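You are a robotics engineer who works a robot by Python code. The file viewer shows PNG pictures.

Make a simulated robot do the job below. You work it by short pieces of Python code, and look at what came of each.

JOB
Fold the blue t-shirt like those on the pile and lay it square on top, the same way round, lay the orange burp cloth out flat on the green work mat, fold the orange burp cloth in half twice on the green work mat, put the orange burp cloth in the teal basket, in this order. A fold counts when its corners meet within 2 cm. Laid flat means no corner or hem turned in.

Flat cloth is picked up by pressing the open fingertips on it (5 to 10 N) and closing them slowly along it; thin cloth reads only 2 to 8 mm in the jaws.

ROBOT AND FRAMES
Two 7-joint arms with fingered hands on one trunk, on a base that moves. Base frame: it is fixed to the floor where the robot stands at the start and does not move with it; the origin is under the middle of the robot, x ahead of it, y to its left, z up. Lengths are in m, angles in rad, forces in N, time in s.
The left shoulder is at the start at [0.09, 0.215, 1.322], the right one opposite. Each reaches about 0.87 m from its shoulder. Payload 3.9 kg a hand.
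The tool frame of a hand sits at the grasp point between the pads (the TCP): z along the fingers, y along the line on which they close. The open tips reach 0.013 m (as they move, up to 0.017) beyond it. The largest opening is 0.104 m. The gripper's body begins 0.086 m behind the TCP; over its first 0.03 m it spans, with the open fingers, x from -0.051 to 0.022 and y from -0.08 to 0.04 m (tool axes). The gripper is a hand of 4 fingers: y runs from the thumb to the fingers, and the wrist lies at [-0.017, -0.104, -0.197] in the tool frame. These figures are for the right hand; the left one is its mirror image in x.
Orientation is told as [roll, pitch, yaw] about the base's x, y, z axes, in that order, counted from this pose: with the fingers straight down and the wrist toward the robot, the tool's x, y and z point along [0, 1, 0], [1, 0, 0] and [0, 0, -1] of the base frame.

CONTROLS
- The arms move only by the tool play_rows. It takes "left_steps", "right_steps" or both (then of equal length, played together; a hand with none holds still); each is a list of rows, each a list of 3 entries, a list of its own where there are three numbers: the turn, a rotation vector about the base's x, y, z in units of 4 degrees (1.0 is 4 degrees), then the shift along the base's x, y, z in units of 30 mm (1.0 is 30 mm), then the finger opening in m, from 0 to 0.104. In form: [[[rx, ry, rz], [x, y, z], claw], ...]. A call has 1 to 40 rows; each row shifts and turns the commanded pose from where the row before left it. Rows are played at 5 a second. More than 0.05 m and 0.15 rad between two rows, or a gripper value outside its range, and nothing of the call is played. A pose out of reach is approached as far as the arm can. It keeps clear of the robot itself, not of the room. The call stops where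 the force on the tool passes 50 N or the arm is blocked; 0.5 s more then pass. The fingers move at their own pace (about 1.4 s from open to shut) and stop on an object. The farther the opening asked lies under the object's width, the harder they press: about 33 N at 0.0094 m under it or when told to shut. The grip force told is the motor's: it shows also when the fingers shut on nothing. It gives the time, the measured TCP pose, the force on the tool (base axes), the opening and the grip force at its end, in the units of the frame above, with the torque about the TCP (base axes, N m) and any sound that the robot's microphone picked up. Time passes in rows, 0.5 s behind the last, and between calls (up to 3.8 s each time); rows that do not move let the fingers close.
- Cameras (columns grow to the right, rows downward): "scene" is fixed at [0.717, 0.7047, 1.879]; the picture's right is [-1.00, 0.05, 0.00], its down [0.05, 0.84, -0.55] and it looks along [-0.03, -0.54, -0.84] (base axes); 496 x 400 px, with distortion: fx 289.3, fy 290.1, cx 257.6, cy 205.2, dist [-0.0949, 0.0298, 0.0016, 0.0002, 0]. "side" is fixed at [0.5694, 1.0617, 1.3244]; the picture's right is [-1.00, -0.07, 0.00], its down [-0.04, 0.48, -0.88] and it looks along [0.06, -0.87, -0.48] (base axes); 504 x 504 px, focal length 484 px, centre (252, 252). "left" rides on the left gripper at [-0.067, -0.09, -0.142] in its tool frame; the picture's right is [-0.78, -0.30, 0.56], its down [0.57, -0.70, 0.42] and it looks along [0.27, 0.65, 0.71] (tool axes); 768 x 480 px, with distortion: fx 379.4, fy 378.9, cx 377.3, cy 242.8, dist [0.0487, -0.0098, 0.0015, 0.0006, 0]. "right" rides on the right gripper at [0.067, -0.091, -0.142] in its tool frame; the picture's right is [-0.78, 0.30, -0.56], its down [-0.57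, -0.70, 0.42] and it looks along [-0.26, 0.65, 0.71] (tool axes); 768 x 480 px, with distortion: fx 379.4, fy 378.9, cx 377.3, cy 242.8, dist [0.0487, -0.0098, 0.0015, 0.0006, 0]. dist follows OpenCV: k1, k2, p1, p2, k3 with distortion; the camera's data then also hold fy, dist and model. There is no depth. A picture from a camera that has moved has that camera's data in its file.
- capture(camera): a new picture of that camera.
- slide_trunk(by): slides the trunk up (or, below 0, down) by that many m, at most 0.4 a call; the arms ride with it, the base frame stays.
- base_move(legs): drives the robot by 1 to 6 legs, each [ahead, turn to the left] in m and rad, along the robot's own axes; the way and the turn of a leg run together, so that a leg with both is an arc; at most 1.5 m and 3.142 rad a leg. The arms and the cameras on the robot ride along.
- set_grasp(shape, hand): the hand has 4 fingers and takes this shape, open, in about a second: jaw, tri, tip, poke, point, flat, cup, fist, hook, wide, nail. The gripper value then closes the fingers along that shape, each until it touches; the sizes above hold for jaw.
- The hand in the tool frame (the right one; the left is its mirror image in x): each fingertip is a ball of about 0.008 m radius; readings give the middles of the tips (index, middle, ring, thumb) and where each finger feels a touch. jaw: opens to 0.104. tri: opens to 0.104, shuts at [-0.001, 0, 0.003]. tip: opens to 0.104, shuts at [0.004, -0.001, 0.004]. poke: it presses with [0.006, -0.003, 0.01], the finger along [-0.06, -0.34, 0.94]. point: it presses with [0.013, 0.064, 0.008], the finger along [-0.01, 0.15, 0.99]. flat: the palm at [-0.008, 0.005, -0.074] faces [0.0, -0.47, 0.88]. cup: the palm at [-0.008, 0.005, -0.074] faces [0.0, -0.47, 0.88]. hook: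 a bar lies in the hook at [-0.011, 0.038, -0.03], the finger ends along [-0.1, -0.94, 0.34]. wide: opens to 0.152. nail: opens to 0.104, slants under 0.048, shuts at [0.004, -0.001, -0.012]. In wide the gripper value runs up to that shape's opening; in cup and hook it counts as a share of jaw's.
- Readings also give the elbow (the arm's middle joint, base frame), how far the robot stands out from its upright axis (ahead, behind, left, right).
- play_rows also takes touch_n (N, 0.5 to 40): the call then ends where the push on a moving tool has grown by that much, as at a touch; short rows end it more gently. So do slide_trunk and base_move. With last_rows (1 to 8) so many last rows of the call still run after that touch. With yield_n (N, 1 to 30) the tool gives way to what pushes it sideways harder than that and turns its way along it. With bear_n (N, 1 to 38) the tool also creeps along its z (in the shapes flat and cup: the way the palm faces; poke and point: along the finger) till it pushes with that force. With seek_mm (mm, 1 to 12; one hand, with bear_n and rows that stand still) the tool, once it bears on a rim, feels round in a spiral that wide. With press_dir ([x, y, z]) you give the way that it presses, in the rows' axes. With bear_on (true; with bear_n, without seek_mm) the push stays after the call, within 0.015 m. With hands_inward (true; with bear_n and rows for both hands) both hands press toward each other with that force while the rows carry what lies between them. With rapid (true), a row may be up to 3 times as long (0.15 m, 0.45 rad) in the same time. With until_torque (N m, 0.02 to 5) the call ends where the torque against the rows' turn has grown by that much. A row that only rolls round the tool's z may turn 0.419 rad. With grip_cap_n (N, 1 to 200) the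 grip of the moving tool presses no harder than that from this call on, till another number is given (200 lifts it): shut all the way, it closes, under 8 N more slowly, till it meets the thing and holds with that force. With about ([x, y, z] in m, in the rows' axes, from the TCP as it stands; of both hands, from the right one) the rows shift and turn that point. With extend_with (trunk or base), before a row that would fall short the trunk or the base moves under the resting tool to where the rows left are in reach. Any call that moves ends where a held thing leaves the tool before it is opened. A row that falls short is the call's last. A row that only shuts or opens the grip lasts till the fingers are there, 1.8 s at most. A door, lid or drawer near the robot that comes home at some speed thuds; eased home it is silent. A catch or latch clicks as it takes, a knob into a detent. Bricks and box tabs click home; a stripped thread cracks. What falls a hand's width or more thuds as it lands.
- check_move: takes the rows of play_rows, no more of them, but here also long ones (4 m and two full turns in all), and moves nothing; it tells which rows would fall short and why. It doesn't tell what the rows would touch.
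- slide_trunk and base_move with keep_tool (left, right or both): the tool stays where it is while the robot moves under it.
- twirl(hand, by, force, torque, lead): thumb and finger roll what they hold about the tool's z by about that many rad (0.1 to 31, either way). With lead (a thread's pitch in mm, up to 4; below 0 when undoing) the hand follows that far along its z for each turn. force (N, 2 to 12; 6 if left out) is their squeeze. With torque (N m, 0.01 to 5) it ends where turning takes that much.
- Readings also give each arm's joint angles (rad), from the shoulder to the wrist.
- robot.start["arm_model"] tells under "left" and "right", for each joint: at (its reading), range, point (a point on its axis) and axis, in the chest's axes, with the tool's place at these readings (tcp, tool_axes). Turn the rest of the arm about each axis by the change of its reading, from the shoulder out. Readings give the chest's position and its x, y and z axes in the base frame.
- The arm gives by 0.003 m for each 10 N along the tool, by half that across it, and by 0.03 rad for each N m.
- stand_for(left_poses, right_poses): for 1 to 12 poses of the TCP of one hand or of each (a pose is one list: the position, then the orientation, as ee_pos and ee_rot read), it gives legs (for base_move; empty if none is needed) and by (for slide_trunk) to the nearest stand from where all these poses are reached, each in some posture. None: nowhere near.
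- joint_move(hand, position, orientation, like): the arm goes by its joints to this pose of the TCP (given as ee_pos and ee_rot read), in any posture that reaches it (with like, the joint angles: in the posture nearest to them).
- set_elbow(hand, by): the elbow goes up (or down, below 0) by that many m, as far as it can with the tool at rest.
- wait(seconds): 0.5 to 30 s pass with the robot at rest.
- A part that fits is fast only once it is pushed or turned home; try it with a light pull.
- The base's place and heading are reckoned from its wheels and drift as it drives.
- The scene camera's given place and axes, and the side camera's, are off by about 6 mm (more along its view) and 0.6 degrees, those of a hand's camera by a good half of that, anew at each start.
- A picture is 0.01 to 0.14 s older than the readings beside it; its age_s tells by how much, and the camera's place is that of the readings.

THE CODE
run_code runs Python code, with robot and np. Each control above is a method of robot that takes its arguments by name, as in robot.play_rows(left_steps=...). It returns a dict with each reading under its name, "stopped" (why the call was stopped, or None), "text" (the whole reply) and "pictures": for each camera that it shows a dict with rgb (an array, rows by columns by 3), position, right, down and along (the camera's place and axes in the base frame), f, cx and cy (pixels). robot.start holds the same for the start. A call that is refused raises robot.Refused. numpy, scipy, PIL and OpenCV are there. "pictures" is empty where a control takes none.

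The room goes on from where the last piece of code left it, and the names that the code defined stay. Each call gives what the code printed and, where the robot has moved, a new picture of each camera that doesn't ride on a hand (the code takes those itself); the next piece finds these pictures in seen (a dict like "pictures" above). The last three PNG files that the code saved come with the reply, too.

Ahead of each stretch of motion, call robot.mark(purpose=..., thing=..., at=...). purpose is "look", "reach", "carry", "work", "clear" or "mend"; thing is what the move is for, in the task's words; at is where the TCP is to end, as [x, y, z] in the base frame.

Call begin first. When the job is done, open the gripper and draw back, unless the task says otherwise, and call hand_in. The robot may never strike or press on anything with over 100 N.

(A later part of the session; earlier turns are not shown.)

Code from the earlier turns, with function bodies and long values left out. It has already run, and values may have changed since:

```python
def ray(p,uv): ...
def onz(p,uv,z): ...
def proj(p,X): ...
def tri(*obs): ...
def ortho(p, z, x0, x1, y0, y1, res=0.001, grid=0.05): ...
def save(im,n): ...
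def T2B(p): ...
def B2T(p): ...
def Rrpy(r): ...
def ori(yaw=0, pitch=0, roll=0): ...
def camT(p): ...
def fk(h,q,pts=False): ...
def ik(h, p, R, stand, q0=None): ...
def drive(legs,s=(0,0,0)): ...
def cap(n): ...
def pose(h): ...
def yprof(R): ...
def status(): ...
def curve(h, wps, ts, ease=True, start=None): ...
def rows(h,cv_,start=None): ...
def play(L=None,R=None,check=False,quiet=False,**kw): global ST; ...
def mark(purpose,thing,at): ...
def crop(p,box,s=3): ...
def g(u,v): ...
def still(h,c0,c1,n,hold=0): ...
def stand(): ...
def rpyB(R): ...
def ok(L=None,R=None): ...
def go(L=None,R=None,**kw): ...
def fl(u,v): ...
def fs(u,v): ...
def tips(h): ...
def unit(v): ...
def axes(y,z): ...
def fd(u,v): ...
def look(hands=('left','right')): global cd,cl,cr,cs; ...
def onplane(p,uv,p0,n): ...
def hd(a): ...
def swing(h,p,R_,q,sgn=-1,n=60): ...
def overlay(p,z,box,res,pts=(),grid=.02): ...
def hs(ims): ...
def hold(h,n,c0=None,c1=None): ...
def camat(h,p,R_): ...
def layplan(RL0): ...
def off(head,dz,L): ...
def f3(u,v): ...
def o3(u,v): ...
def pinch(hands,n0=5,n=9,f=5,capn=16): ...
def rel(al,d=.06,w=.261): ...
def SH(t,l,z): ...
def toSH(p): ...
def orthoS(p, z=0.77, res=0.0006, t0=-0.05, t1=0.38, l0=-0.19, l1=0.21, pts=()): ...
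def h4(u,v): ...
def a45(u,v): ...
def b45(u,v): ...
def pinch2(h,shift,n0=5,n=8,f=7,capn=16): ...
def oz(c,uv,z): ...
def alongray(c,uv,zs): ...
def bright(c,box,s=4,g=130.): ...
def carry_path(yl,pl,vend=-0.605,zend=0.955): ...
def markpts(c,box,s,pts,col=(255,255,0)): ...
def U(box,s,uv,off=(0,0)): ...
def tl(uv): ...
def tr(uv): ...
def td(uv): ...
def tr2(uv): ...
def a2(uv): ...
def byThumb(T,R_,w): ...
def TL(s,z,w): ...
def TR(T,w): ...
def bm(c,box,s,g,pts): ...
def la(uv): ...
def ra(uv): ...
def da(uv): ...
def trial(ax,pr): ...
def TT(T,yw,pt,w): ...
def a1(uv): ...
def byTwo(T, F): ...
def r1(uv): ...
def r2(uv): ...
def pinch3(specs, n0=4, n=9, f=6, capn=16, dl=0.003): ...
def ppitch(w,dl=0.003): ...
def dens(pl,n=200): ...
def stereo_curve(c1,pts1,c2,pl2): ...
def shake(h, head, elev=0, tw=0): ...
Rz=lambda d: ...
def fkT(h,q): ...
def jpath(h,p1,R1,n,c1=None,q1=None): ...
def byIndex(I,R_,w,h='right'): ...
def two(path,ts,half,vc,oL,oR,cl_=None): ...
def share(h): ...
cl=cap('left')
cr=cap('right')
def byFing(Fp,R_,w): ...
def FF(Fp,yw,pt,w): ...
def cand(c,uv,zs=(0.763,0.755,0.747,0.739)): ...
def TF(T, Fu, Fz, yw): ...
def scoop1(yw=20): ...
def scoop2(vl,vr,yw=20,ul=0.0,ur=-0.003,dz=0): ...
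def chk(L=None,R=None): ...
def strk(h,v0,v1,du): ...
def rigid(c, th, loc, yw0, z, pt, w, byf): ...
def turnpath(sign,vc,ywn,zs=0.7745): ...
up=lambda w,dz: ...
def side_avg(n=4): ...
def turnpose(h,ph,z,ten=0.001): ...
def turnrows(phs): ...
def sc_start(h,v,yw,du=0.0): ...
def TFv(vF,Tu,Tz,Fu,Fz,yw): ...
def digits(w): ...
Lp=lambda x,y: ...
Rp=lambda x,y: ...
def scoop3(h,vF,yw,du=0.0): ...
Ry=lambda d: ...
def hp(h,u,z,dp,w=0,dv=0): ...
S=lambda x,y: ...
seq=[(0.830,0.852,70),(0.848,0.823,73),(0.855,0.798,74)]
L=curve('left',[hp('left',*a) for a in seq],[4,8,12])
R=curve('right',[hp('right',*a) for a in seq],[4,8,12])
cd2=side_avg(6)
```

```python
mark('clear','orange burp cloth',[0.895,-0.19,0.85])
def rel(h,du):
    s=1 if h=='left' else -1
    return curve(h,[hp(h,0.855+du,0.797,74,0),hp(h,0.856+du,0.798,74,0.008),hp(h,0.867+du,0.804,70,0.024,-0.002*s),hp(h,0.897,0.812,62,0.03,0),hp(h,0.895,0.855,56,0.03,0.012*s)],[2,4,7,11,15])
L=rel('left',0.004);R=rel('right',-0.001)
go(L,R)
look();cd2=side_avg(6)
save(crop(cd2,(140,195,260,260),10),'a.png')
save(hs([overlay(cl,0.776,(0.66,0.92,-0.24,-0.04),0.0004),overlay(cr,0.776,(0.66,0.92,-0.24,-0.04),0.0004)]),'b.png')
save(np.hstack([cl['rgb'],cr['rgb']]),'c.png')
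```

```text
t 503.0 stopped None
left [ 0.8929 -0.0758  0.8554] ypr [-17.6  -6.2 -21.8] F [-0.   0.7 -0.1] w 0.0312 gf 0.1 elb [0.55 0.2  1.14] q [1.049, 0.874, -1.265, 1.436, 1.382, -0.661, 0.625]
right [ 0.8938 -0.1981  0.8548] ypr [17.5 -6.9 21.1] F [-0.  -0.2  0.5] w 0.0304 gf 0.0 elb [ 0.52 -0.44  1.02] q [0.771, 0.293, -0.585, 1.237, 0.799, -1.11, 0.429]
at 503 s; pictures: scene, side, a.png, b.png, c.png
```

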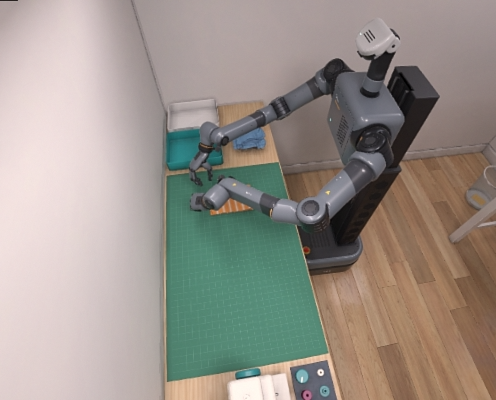

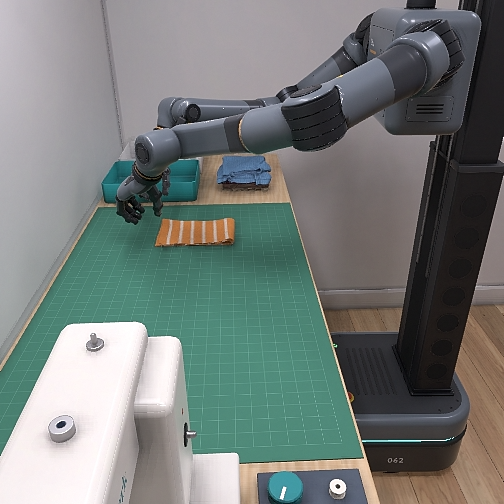

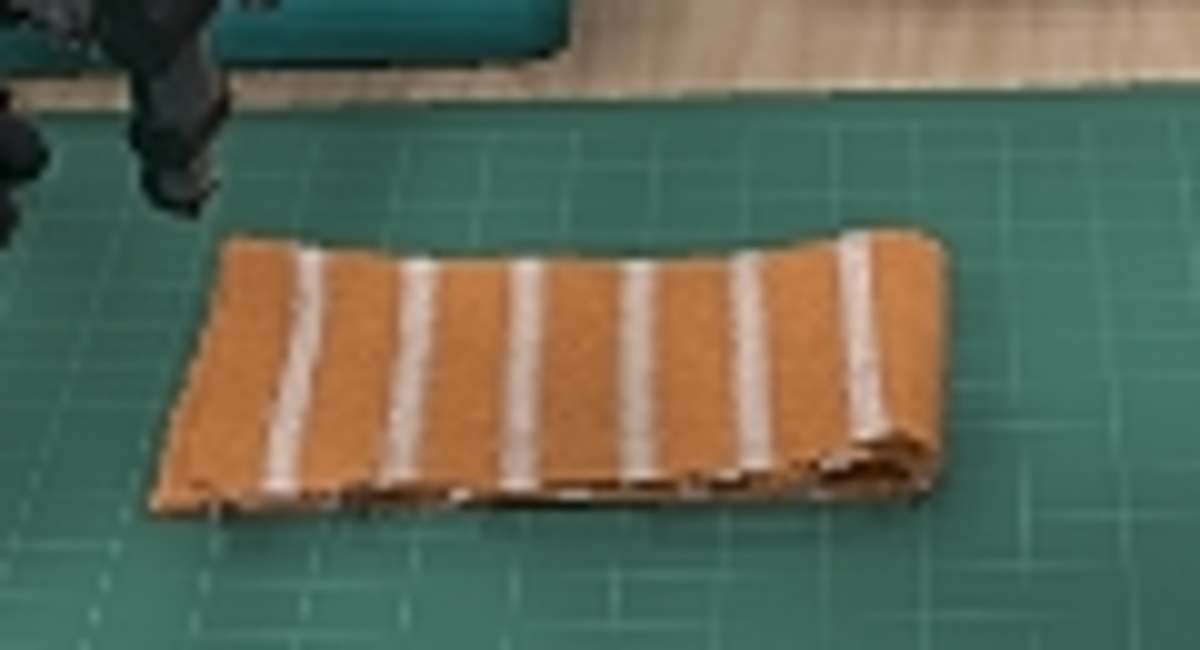

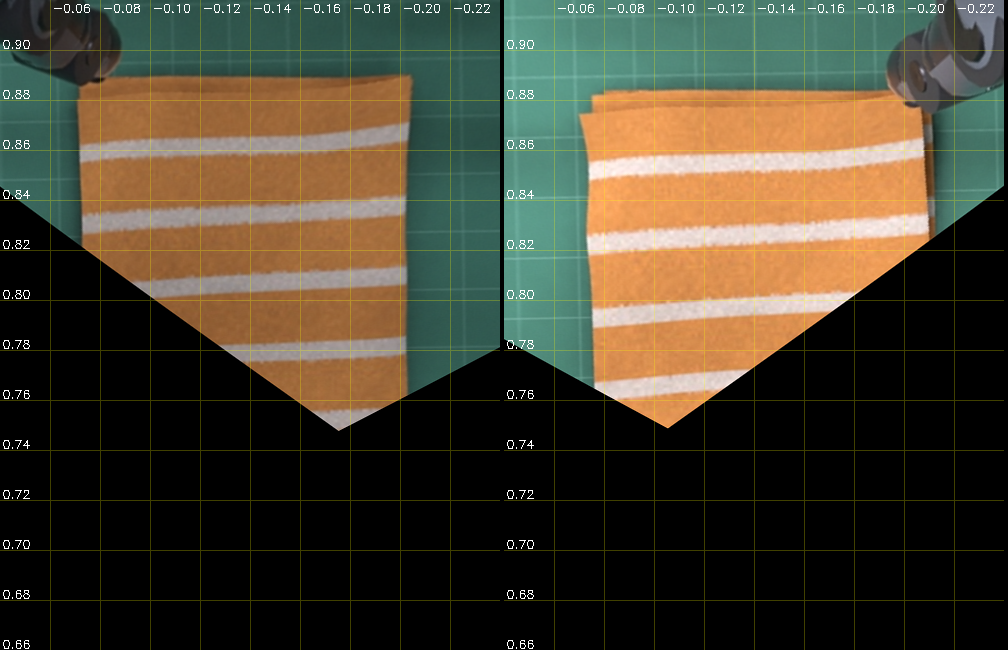

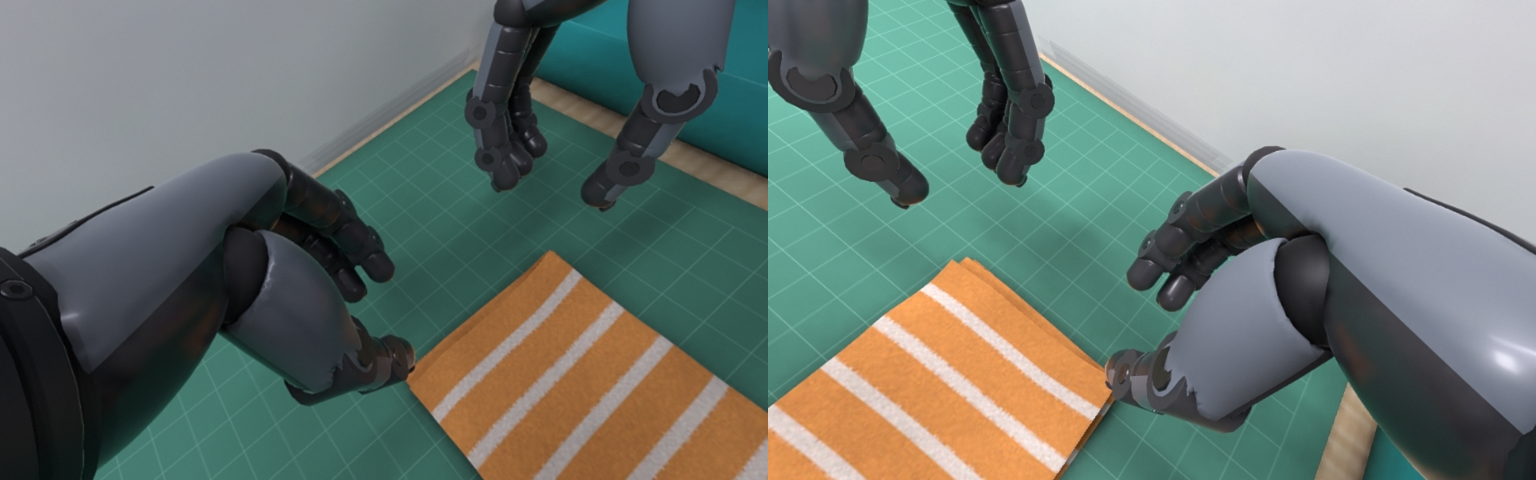

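```python
save(hs([crop(cr,(140,240,230,320),8),crop(cl,(515,235,595,305),8)]),'a.png')
save(crop(cd2,(148,228,198,254),24),'b.png')
print(tri((cr,np.array([953-768,261.])),(cd2,np.array([140+152/10-.5,195+508/10-.5]))))
```

```text
(array([ 0.8796, -0.0653,  0.7656]), [array([ 3.5, -3.7]), array([1.3, 0.2])])
at 503 s; pictures: a.png, b.png
```

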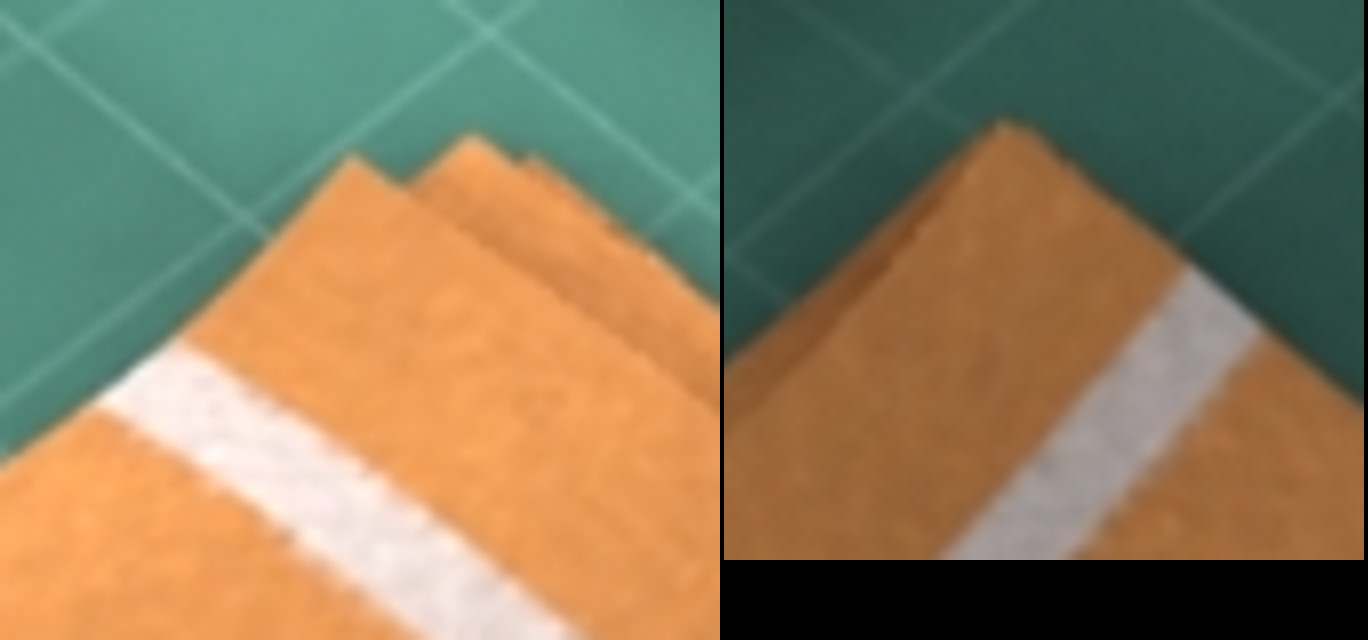

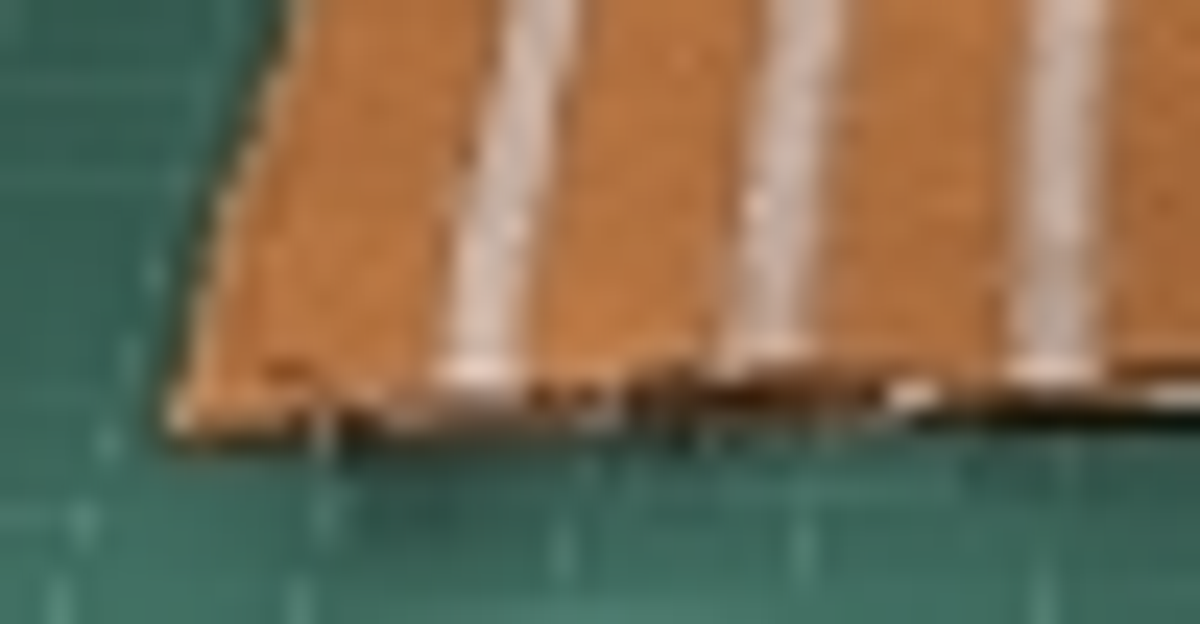

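```python
pl,Rl=pose('left');pr,Rr=pose('right')
VP=-0.138
Lw=[(np.array([0.83,0.02,0.885]),ori(-15,0,-10),0.04),(np.array([0.65,0.17,0.885]),ori(-15,15),0.05),(np.array([0.52,0.24,0.85]),ori(-15,30),0.05)]
for yw in (0,10):
    Rw=[(np.array([0.80,-0.18,0.86]),ori(10,-4,10),0.045),FF([0.722,VP,0.81],yw,-1,0.05),FF([0.722,VP,0.775],yw,-1,0.05),FF([0.531,VP,0.775],yw,-1,0.05),FF([0.531,VP,0.775],yw,25,0.05),
        TFv(VP,0.498,0.731,0.531,0.775,yw),(np.array([0.51,VP,0.772]),ori(yw,50),0),(np.array([0.56,VP,0.85]),ori(yw,30),0),(np.array([0.68,-0.16,0.97]),ori(yw,12),0),(np.array([0.80,-0.28,1.04]),ori(yw,5),0),
        (np.array([1.0,-0.475,1.03]),ori(yw,5),0),(np.array([1.02,-0.475,0.96]),ori(yw,10),0),(np.array([0.95,-0.475,0.86]),ori(yw,20),0),(np.array([0.88,-0.475,0.80]),ori(yw,20),0)]
    print(yw,chk(Lw+[Lw[-1]]*(len(Rw)-3),Rw))
cs=cap('scene')
save(crop(cs,(155,115,235,180),14),'a.png');save(crop(cd2,(95,150,215,212),10),'b.png')
```

```text
0 every row is in reach
10 every row is in reach
at 503 s; pictures: scene, side, a.png, b.png
```

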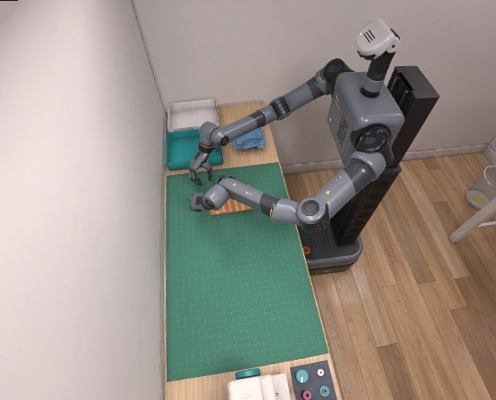

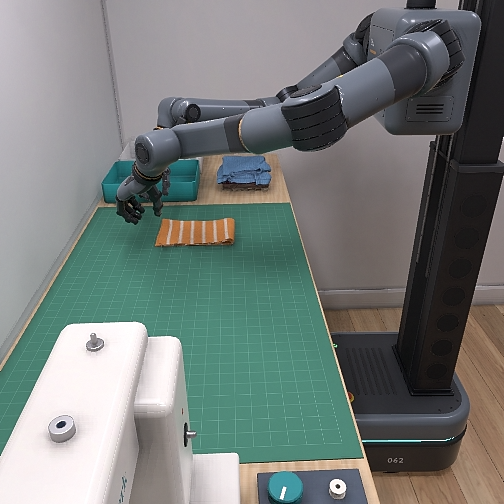

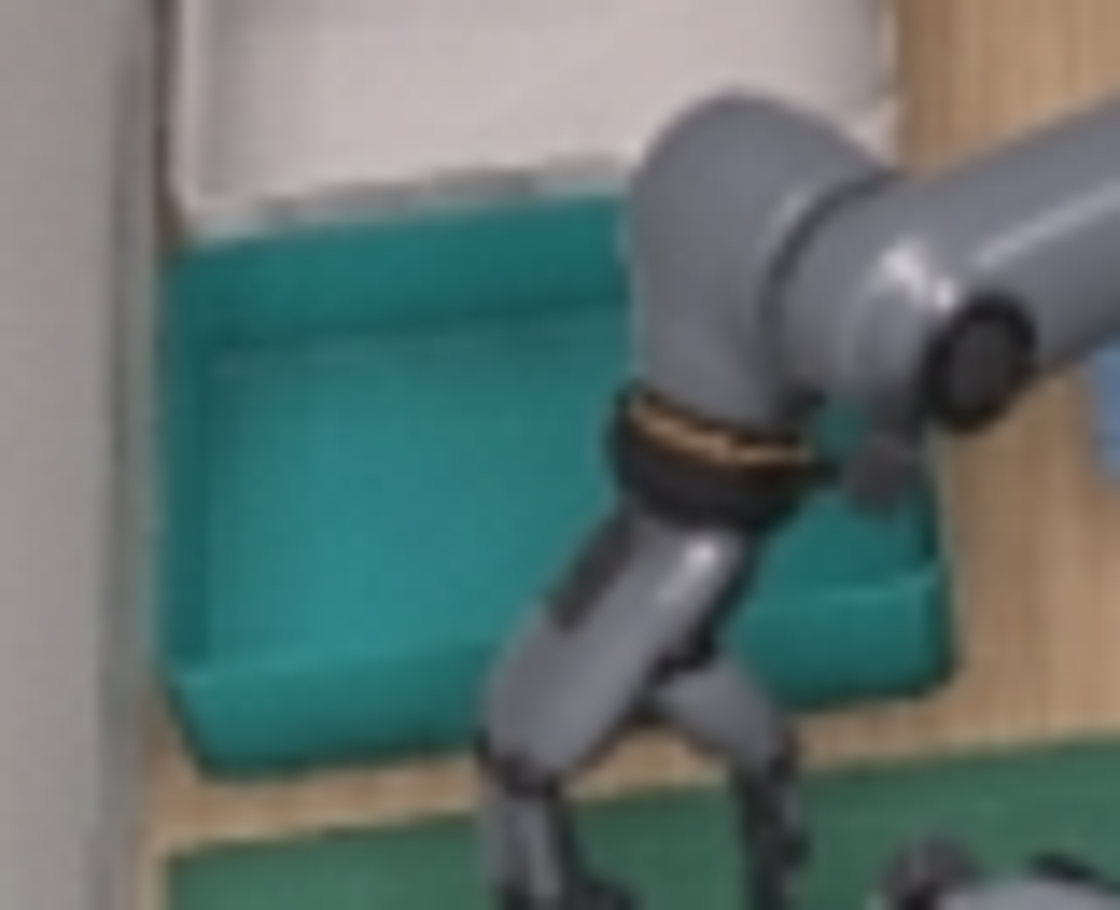

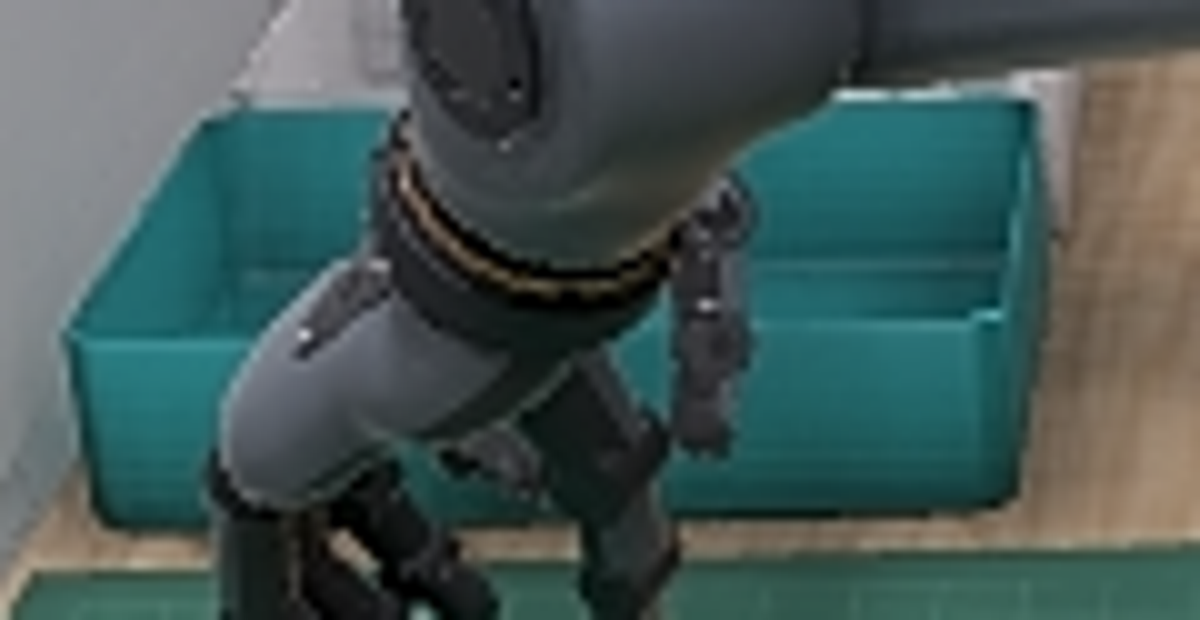

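```python
wp=FF([0.722,VP,0.806],0,-1,0.05)
L=curve('left',Lw,[5,12,18])
R=curve('right',[(np.array([0.83,-0.19,0.862]),ori(13,-5,14),0.04),(np.array([0.73,-0.155,0.845]),ori(4,-2,4),0.05),wp],[5,12,18])
mark('reach','orange burp cloth',wp[0])
go(L,R)
look();cd2=side_avg(6)
save(crop(cd2,(140,195,260,260),10),'a.png')
save(overlay(cr,0.776,(0.64,0.92,-0.24,-0.04),0.0004,pts=tips('right')),'b.png')
save(cr['rgb'],'c.png')
```

```text
left hand would fall short: row 13, 14, 15, 16, 18 (row 13: joint 7 at its end (1 is at the shoulder); short by 0.011 m and 0.017 rad; another posture of the arm reaches the last pose; with extend_with the robot looks for a place from which the rows are in reach)
left fingertips at the last pose, as now bent (base frame): [[0.513, 0.281, 0.857], [0.516, 0.301, 0.857], [0.517, 0.321, 0.861], [0.474, 0.296, 0.835]]
right fingertips at the last pose, as now bent (base frame): [[0.721, -0.052, 0.805], [0.724, -0.072, 0.805], [0.727, -0.092, 0.809], [0.676, -0.066, 0.807]]
Traceback (most recent call last):
  File "code239", line 5, in <module>
    go(L,R)
    ~~^^^^^
  File "code16", line 16, in go
    if not ok(L,R): raise RuntimeError('not in reach')
                    ^^^^^^^^^^^^^^^^^^^^^^^^^^^^^^^^^^
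RuntimeError: not in reach
at 503 s; pictures: scene, side
```

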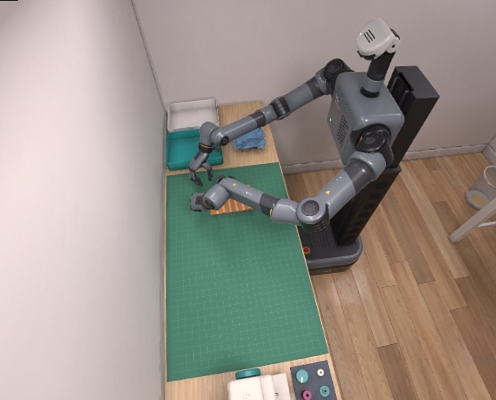

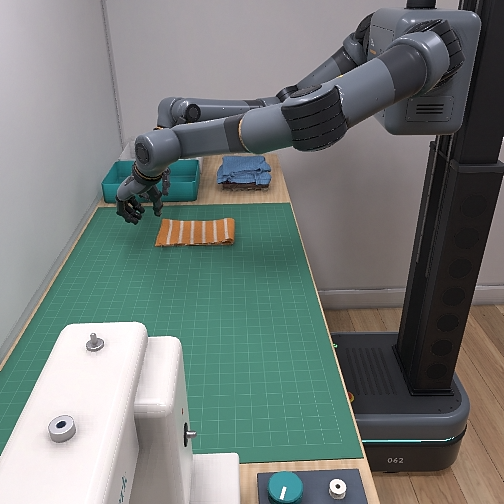

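```python
for end,yw,pt in [((0.55,0.24,0.83),-15,5),((0.53,0.26,0.83),-30,10),((0.53,0.28,0.83),0,10),((0.56,0.24,0.83),-15,0),((0.55,0.30,0.84),-20,10),((0.53,0.2,0.83),-15,5)]:
    Lw=[(np.array([0.83,0.01,0.868]),ori(-16,-4,-13),0.04),(np.array([0.67,0.16,0.855]),ori((yw-16)/2,pt/2-2,-3),0.05),(np.array(end),ori(yw,pt),0.05)]
    L=curve('left',Lw,[5,12,18]);print(end,yw,pt,chk(L,R))
```

```text
(0.55, 0.24, 0.83) -15 5 every row is in reach
(0.53, 0.26, 0.83) -30 10 every row is in reach
(0.53, 0.28, 0.83) 0 10 every row is in reach
(0.56, 0.24, 0.83) -15 0 every row is in reach
(0.55, 0.3, 0.84) -20 10 every row is in reach
(0.53, 0.2, 0.83) -15 5 every row is in reach
at 503 s; pictures: scene, side
```

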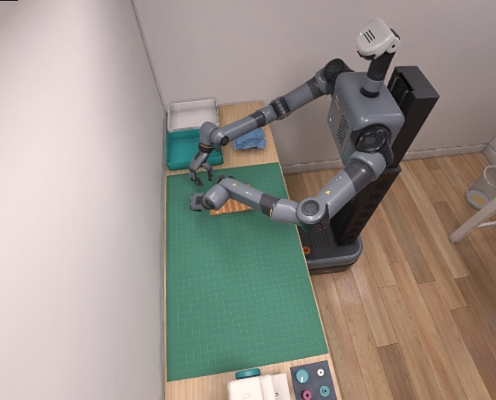

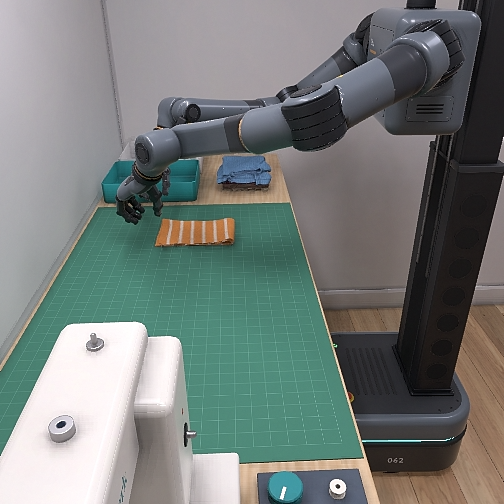

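```python
Lw=[(np.array([0.83,0.01,0.868]),ori(-16,-4,-13),0.04),(np.array([0.67,0.17,0.855]),ori(-19,2,-3),0.05),(np.array([0.53,0.26,0.83]),ori(-22,8),0.05)]
L=curve('left',Lw,[5,12,18])
mark('reach','orange burp cloth',wp[0])
go(L,R)
look();cd2=side_avg(6)
save(crop(cd2,(140,195,260,260),10),'a.png')
save(overlay(cr,0.776,(0.64,0.92,-0.24,-0.04),0.0004,pts=tips('right')),'b.png')
save(cr['rgb'],'c.png')
```

```text
t 509.6 stopped None
left [0.5324 0.2592 0.831 ] ypr [-22.1   8.    0.3] F [ 0.1 -0.   0.5] w 0.0491 gf 0.1 elb [0.09 0.18 1.03] q [-0.838, 0.485, 0.511, 2.309, 1.251, -1.002, -0.7]
right [ 0.6876 -0.1382  0.8088] ypr [ 0.4 -0.9 -0. ] F [0.1 0.7 1.1] w 0.0486 gf 0.1 elb [ 0.4  -0.44  0.94] q [0.344, 0.267, -1.054, 1.841, -0.143, -1.485, 1.145]
at 510 s; pictures: scene, side, a.png, b.png, c.png
```

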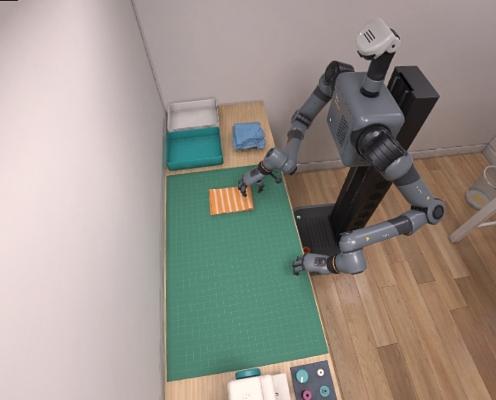

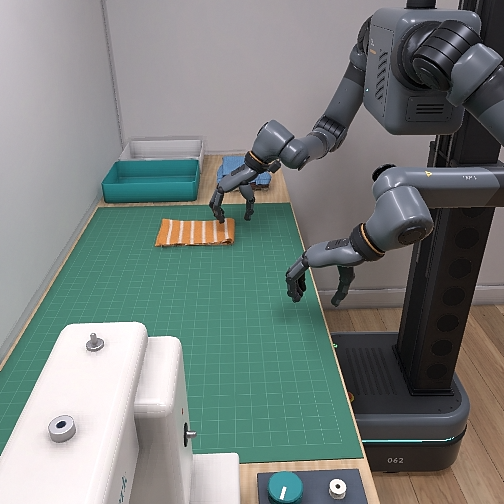

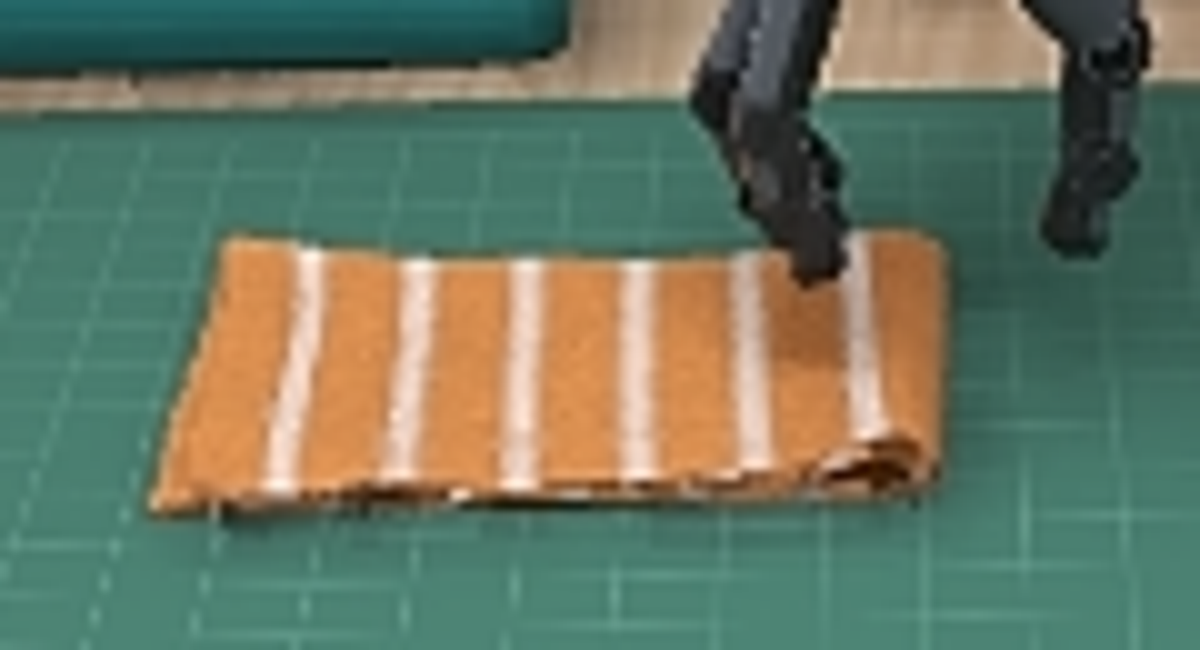

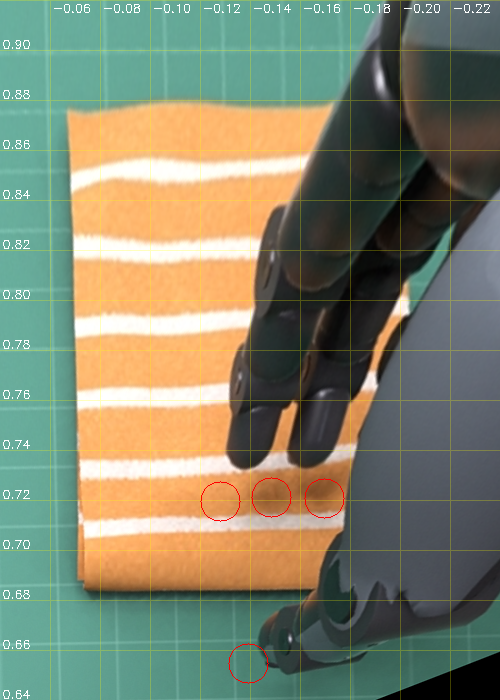

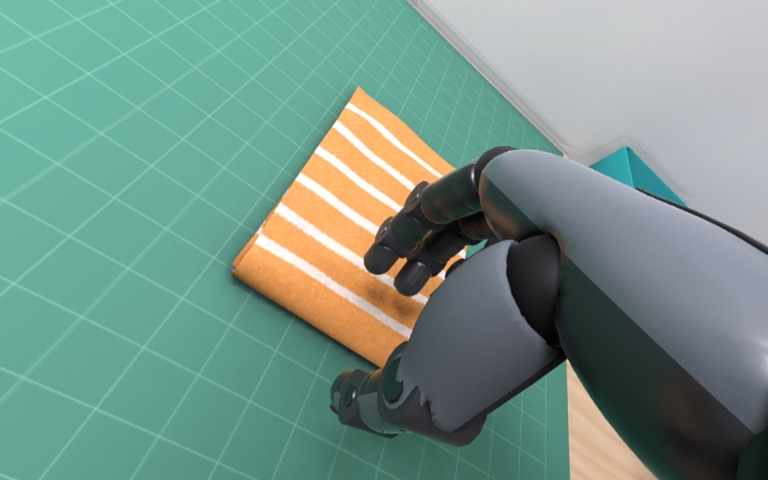

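```python
def camAt(c,h,p1,R1):
    p0,R0_=pose(h);D=R1@R0_.T;o=dict(c)
    o['position']=np.array(p1)+D@(c['position']-p0)
    for k in('right','down','along'):o[k]=D@c[k]
    return o
crp=camAt(cr,'right',[0.8938,-0.1981,0.8548],ori(17.5,-6.9,21.1));print(crp['position'],cr['position'])
top=np.array([140+352/8-.5,240+155/8-.5]);tf=np.array([140+472/8-.5,240+133/8-.5]);lf=np.array([140+530/8-.5,240+155/8-.5])
save(hs([crop(cr,(335,70,395,130),12),crop(cr,(215,225,285,295),10)]),'a.png')
for z in (0.765,0.769,0.773,0.777): print(z,oz(crp,top,z),oz(crp,tf,z),oz(crp,lf,z),oz(cr,np.array([358,86.]),z))
print(tri((crp,top),(cr,np.array([358,86.]))))
save(crop(cd2,(148,228,198,254),24),'b.png')
print(onplane(cd2,np.array([[148+165/24-.5,228+425/24-.5],[148+260/24-.5,228+370/24-.5]]),np.array([0,-0.069,0]),np.array([0,1.,0])))
```

```text
[ 0.8237 -0.2082  1.0208] [ 0.6001 -0.0718  0.952 ]
0.765 [ 0.8773 -0.062   0.765 ] [ 0.8852 -0.0672  0.765 ] [ 0.887  -0.0723  0.765 ] [ 0.8927 -0.0665  0.765 ]
0.769 [ 0.8765 -0.0643  0.769 ] [ 0.8843 -0.0694  0.769 ] [ 0.886  -0.0745  0.769 ] [ 0.8864 -0.0666  0.769 ]
0.773 [ 0.8756 -0.0666  0.773 ] [ 0.8833 -0.0716  0.773 ] [ 0.885  -0.0766  0.773 ] [ 0.8801 -0.0667  0.773 ]
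0.777 [ 0.8748 -0.0689  0.777 ] [ 0.8823 -0.0738  0.777 ] [ 0.884  -0.0787  0.777 ] [ 0.8739 -0.0669  0.777 ]
(array([ 0.8754, -0.0673,  0.7756]), [array([-0.4, -0.9]), array([0.2, 0.9])])
[[ 0.8844 -0.069   0.7646]
 [ 0.8741 -0.069   0.7708]]
at 510 s; pictures: a.png, b.png
```

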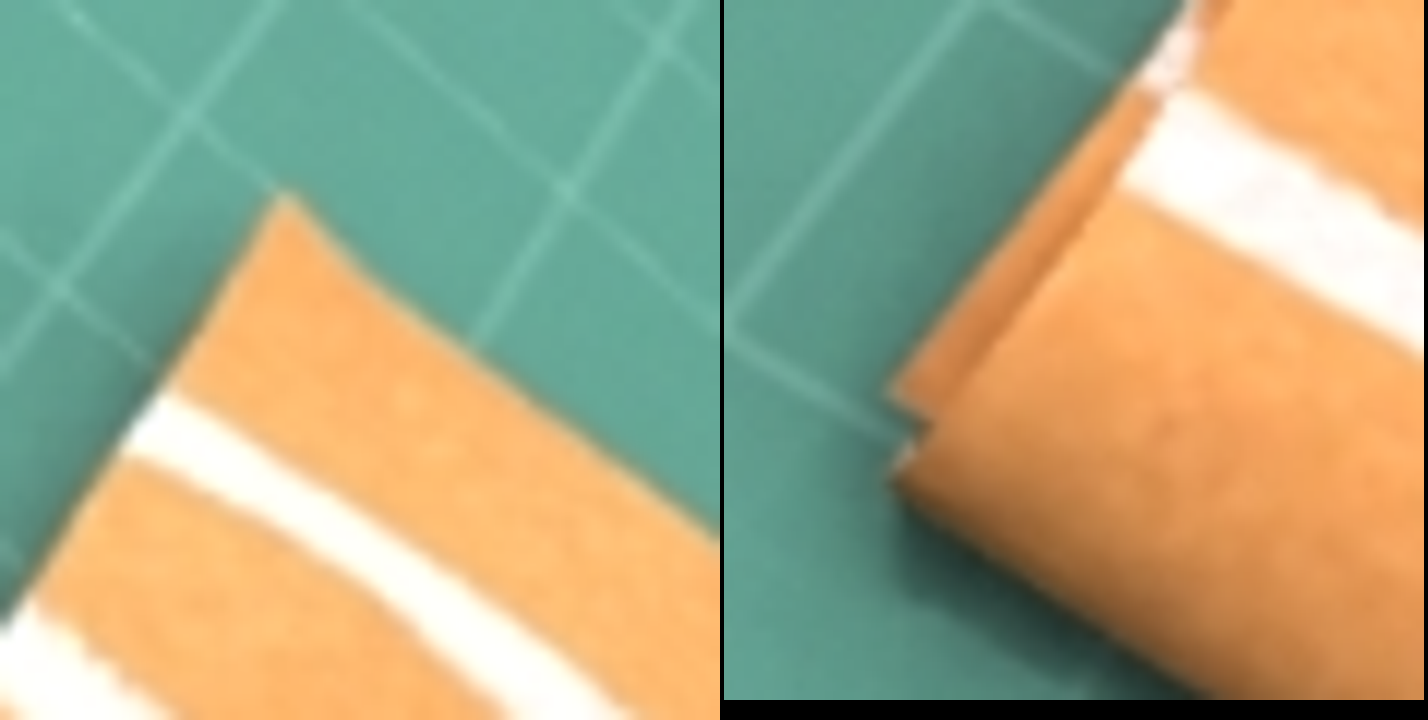

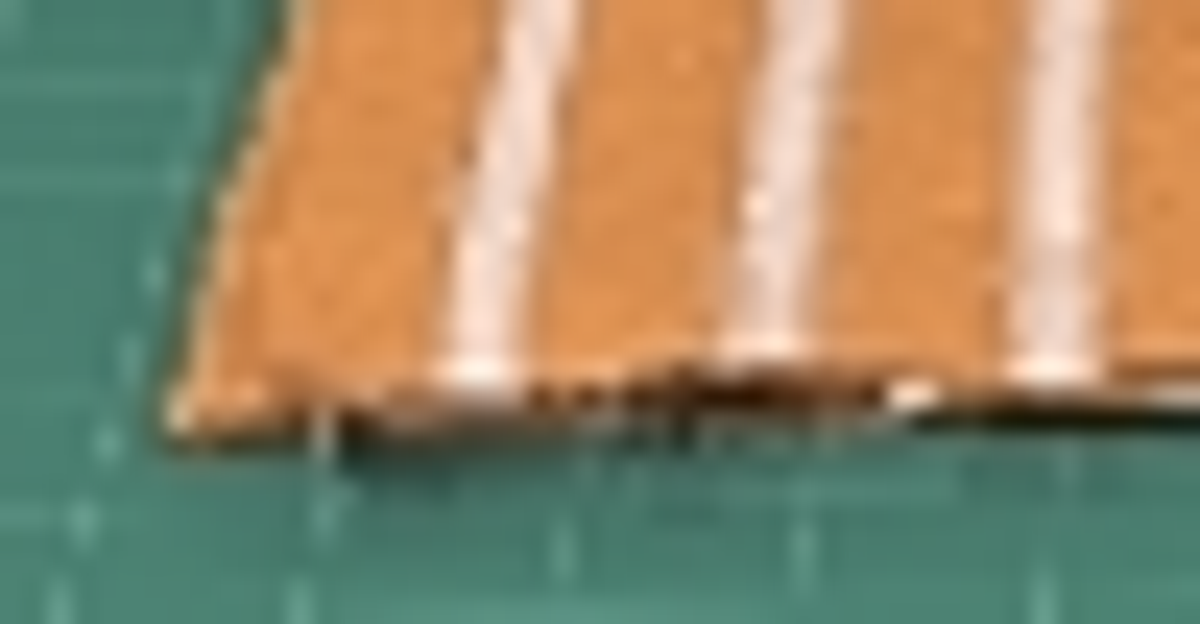

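```python
f=lambda u,z,v=VP:FF([u,v,z],0,-1,0.05)
R=curve('right',[f(0.715,0.794,-0.133),f(0.722,0.783,-0.133),f(0.7225,0.7755,-0.133)],[2,5,7])
mark('reach','orange burp cloth',R[-1][0])
go(None,R)
look();cd2=side_avg(6)
save(crop(cd2,(140,195,260,260),10),'a.png')
save(overlay(cr,0.776,(0.64,0.92,-0.24,-0.04),0.0004,pts=tips('right')),'b.png')
print(tips('right'))
```

```text
t 511.5 stopped None
left [0.5318 0.2607 0.831 ] ypr [-22.1   8.    0.2] F [-0.1  0.1  0. ] w 0.0491 gf 0.2 elb [0.09 0.18 1.03] q [-0.838, 0.487, 0.511, 2.309, 1.253, -1.004, -0.698]
right [ 0.6905 -0.1331  0.7801] ypr [-0.1 -1.   0.1] F [-0.1  1.   0.2] w 0.0486 gf 0.0 elb [ 0.4  -0.43  0.94] q [0.339, 0.248, -1.075, 1.751, -0.168, -1.417, 1.182]
[[ 0.7222 -0.1233  0.7757]
 [ 0.7238 -0.1439  0.7755]
 [ 0.7233 -0.1651  0.7795]
 [ 0.6576 -0.1339  0.7783]]
at 511 s; pictures: scene, side, a.png, b.png
```

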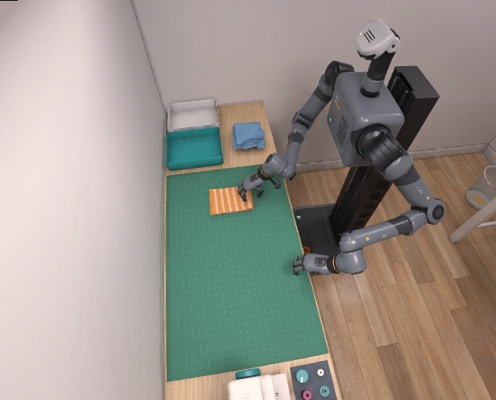

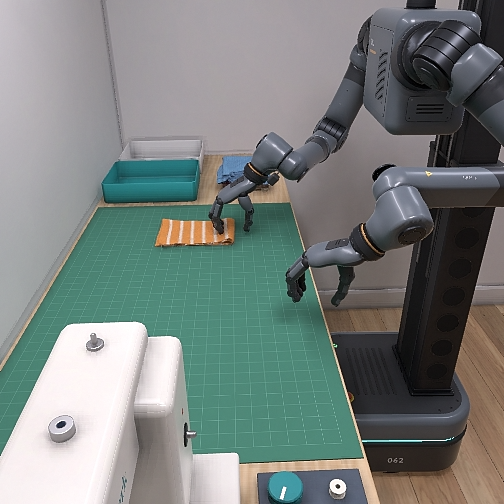

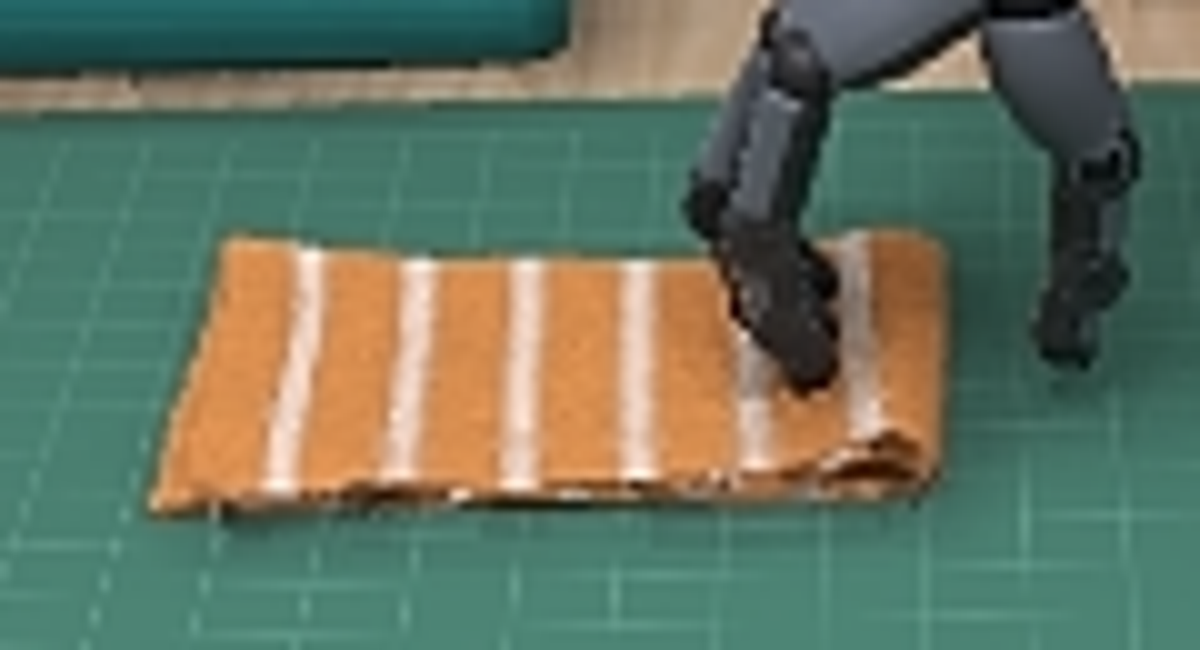

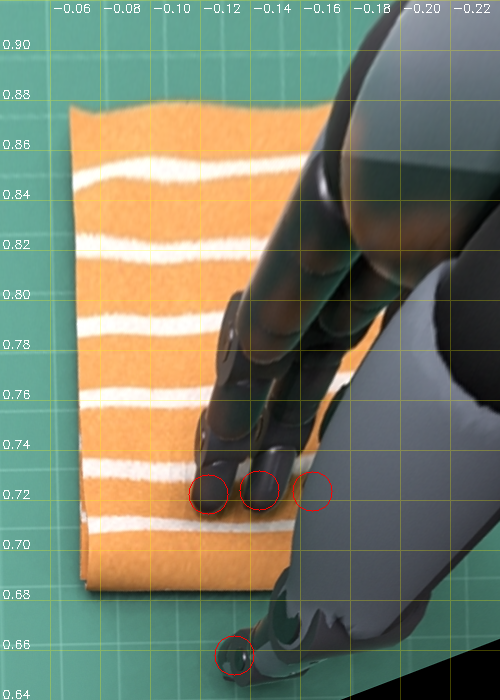

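```python
p,R_=pose('right');R_=ori(0,-1)
mark('work','orange burp cloth',[0.499,-0.133,0.778])
R=[(p+[d,0,0],R_,0.05) for d in (0,0,0,0,0,-0.002,-0.007,-0.014,-0.02)]
go(None,R,bear_n=3)
look();cd2=side_avg(6)
save(crop(cd2,(148,195,268,260),10),'a.png')
save(overlay(cr,0.776,(0.62,0.90,-0.24,-0.04),0.0004,pts=tips('right')),'b.png')
print(tips('right'))
```

```text
t 513.8 stopped None
left [0.5316 0.2606 0.831 ] ypr [-22.1   8.    0.2] F [-0.5 -0.3 -0.1] w 0.0491 gf 0.1 elb [0.09 0.18 1.03] q [-0.838, 0.487, 0.511, 2.309, 1.253, -1.004, -0.698]
right [ 0.6719 -0.1331  0.7782] ypr [-0.1 -0.5  0.1] F [1.3 0.7 4. ] w 0.0502 gf 0.0 elb [ 0.38 -0.44  0.93] q [0.295, 0.26, -1.105, 1.792, -0.215, -1.428, 1.201]
[[ 0.7049 -0.1233  0.774 ]
 [ 0.7055 -0.1448  0.7733]
 [ 0.7047 -0.1651  0.7779]
 [ 0.639  -0.1339  0.7761]]
at 514 s; pictures: scene, side, a.png, b.png
```

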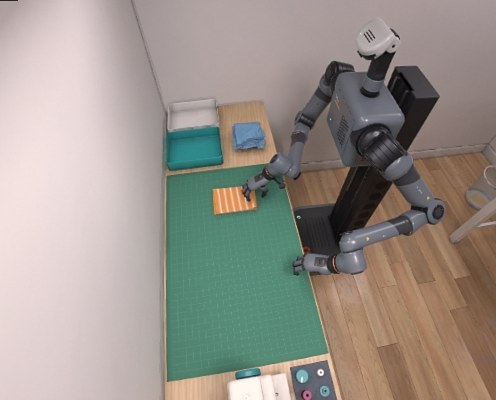

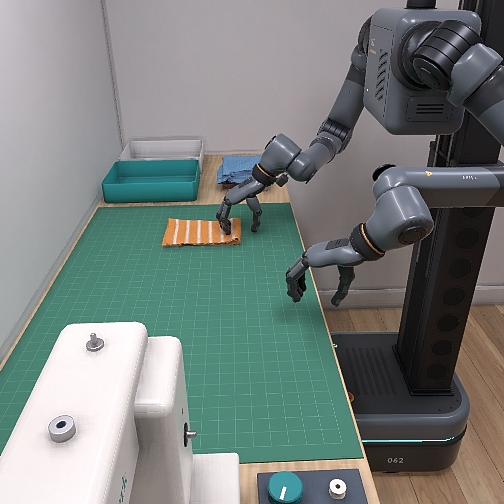

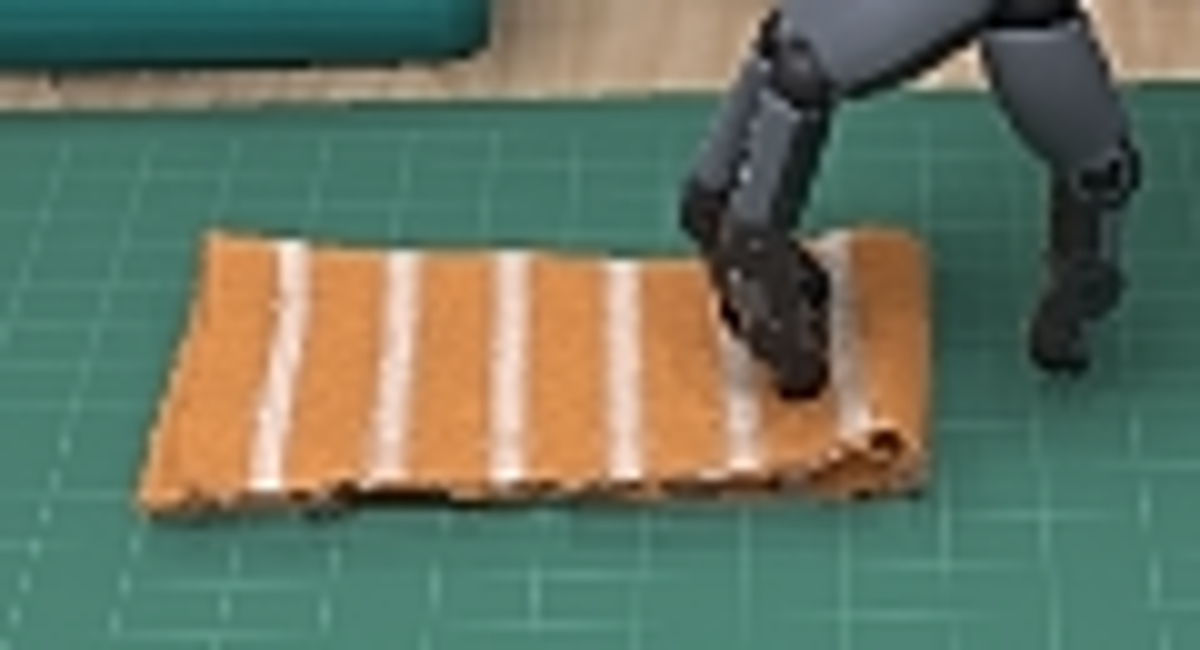

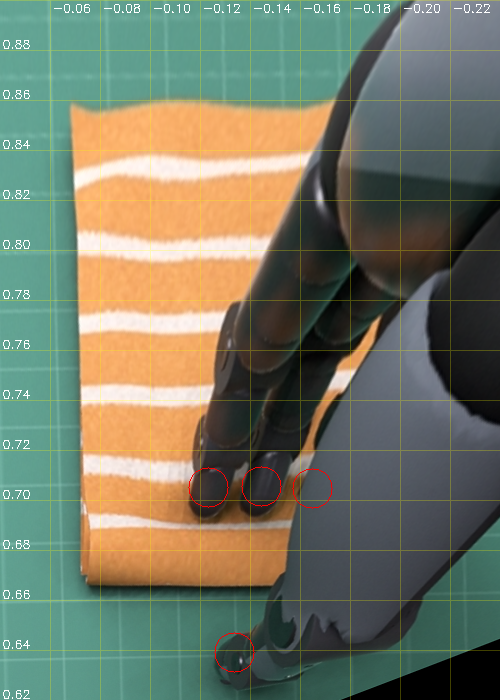

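```python
VP=-0.1335
p,R_=pose('right');zf=(p+R_@np.array([0,0.033,0.004]))[2];print(zf)
R=curve('right',[FF([0.62,VP,zf],0,-1,0.05),FF([0.565,VP,zf],0,-1,0.05),FF([0.533,VP,zf],0,8,0.05)],[6,10,15])
go(None,R,bear_n=3);print(tips('right'))
p,R_=pose('right');zf=(p+R_@np.array([0,0.033,0.004]))[2];print(zf)
look();cd2=side_avg(6)
save(crop(cd2,(215,195,335,260),10),'a.png')
save(overlay(cr,0.774,(0.44,0.72,-0.24,-0.04),0.0004,pts=tips('right')),'b.png')
```

```text
0.773903168008309
t 517.1 stopped None
left [0.5317 0.2605 0.8312] ypr [-22.1   8.    0.3] F [ 0.4  0.4 -0.8] w 0.0491 gf 0.2 elb [0.09 0.18 1.03] q [-0.838, 0.487, 0.511, 2.309, 1.253, -1.004, -0.698]
right [ 0.4998 -0.1319  0.7731] ypr [-0.2  8.   0.2] F [ 1.3 -0.8  3.8] w 0.0499 gf 0.0 elb [ 0.28 -0.48  0.93] q [-0.021, 0.41, -1.459, 2.012, -0.754, -1.496, 1.454]
[[ 0.533  -0.1222  0.7739]
 [ 0.5338 -0.1437  0.7732]
 [ 0.5323 -0.164   0.7776]
 [ 0.4676 -0.1327  0.7661]]
0.7737440904852789
at 517 s; pictures: scene, side, a.png, b.png
```

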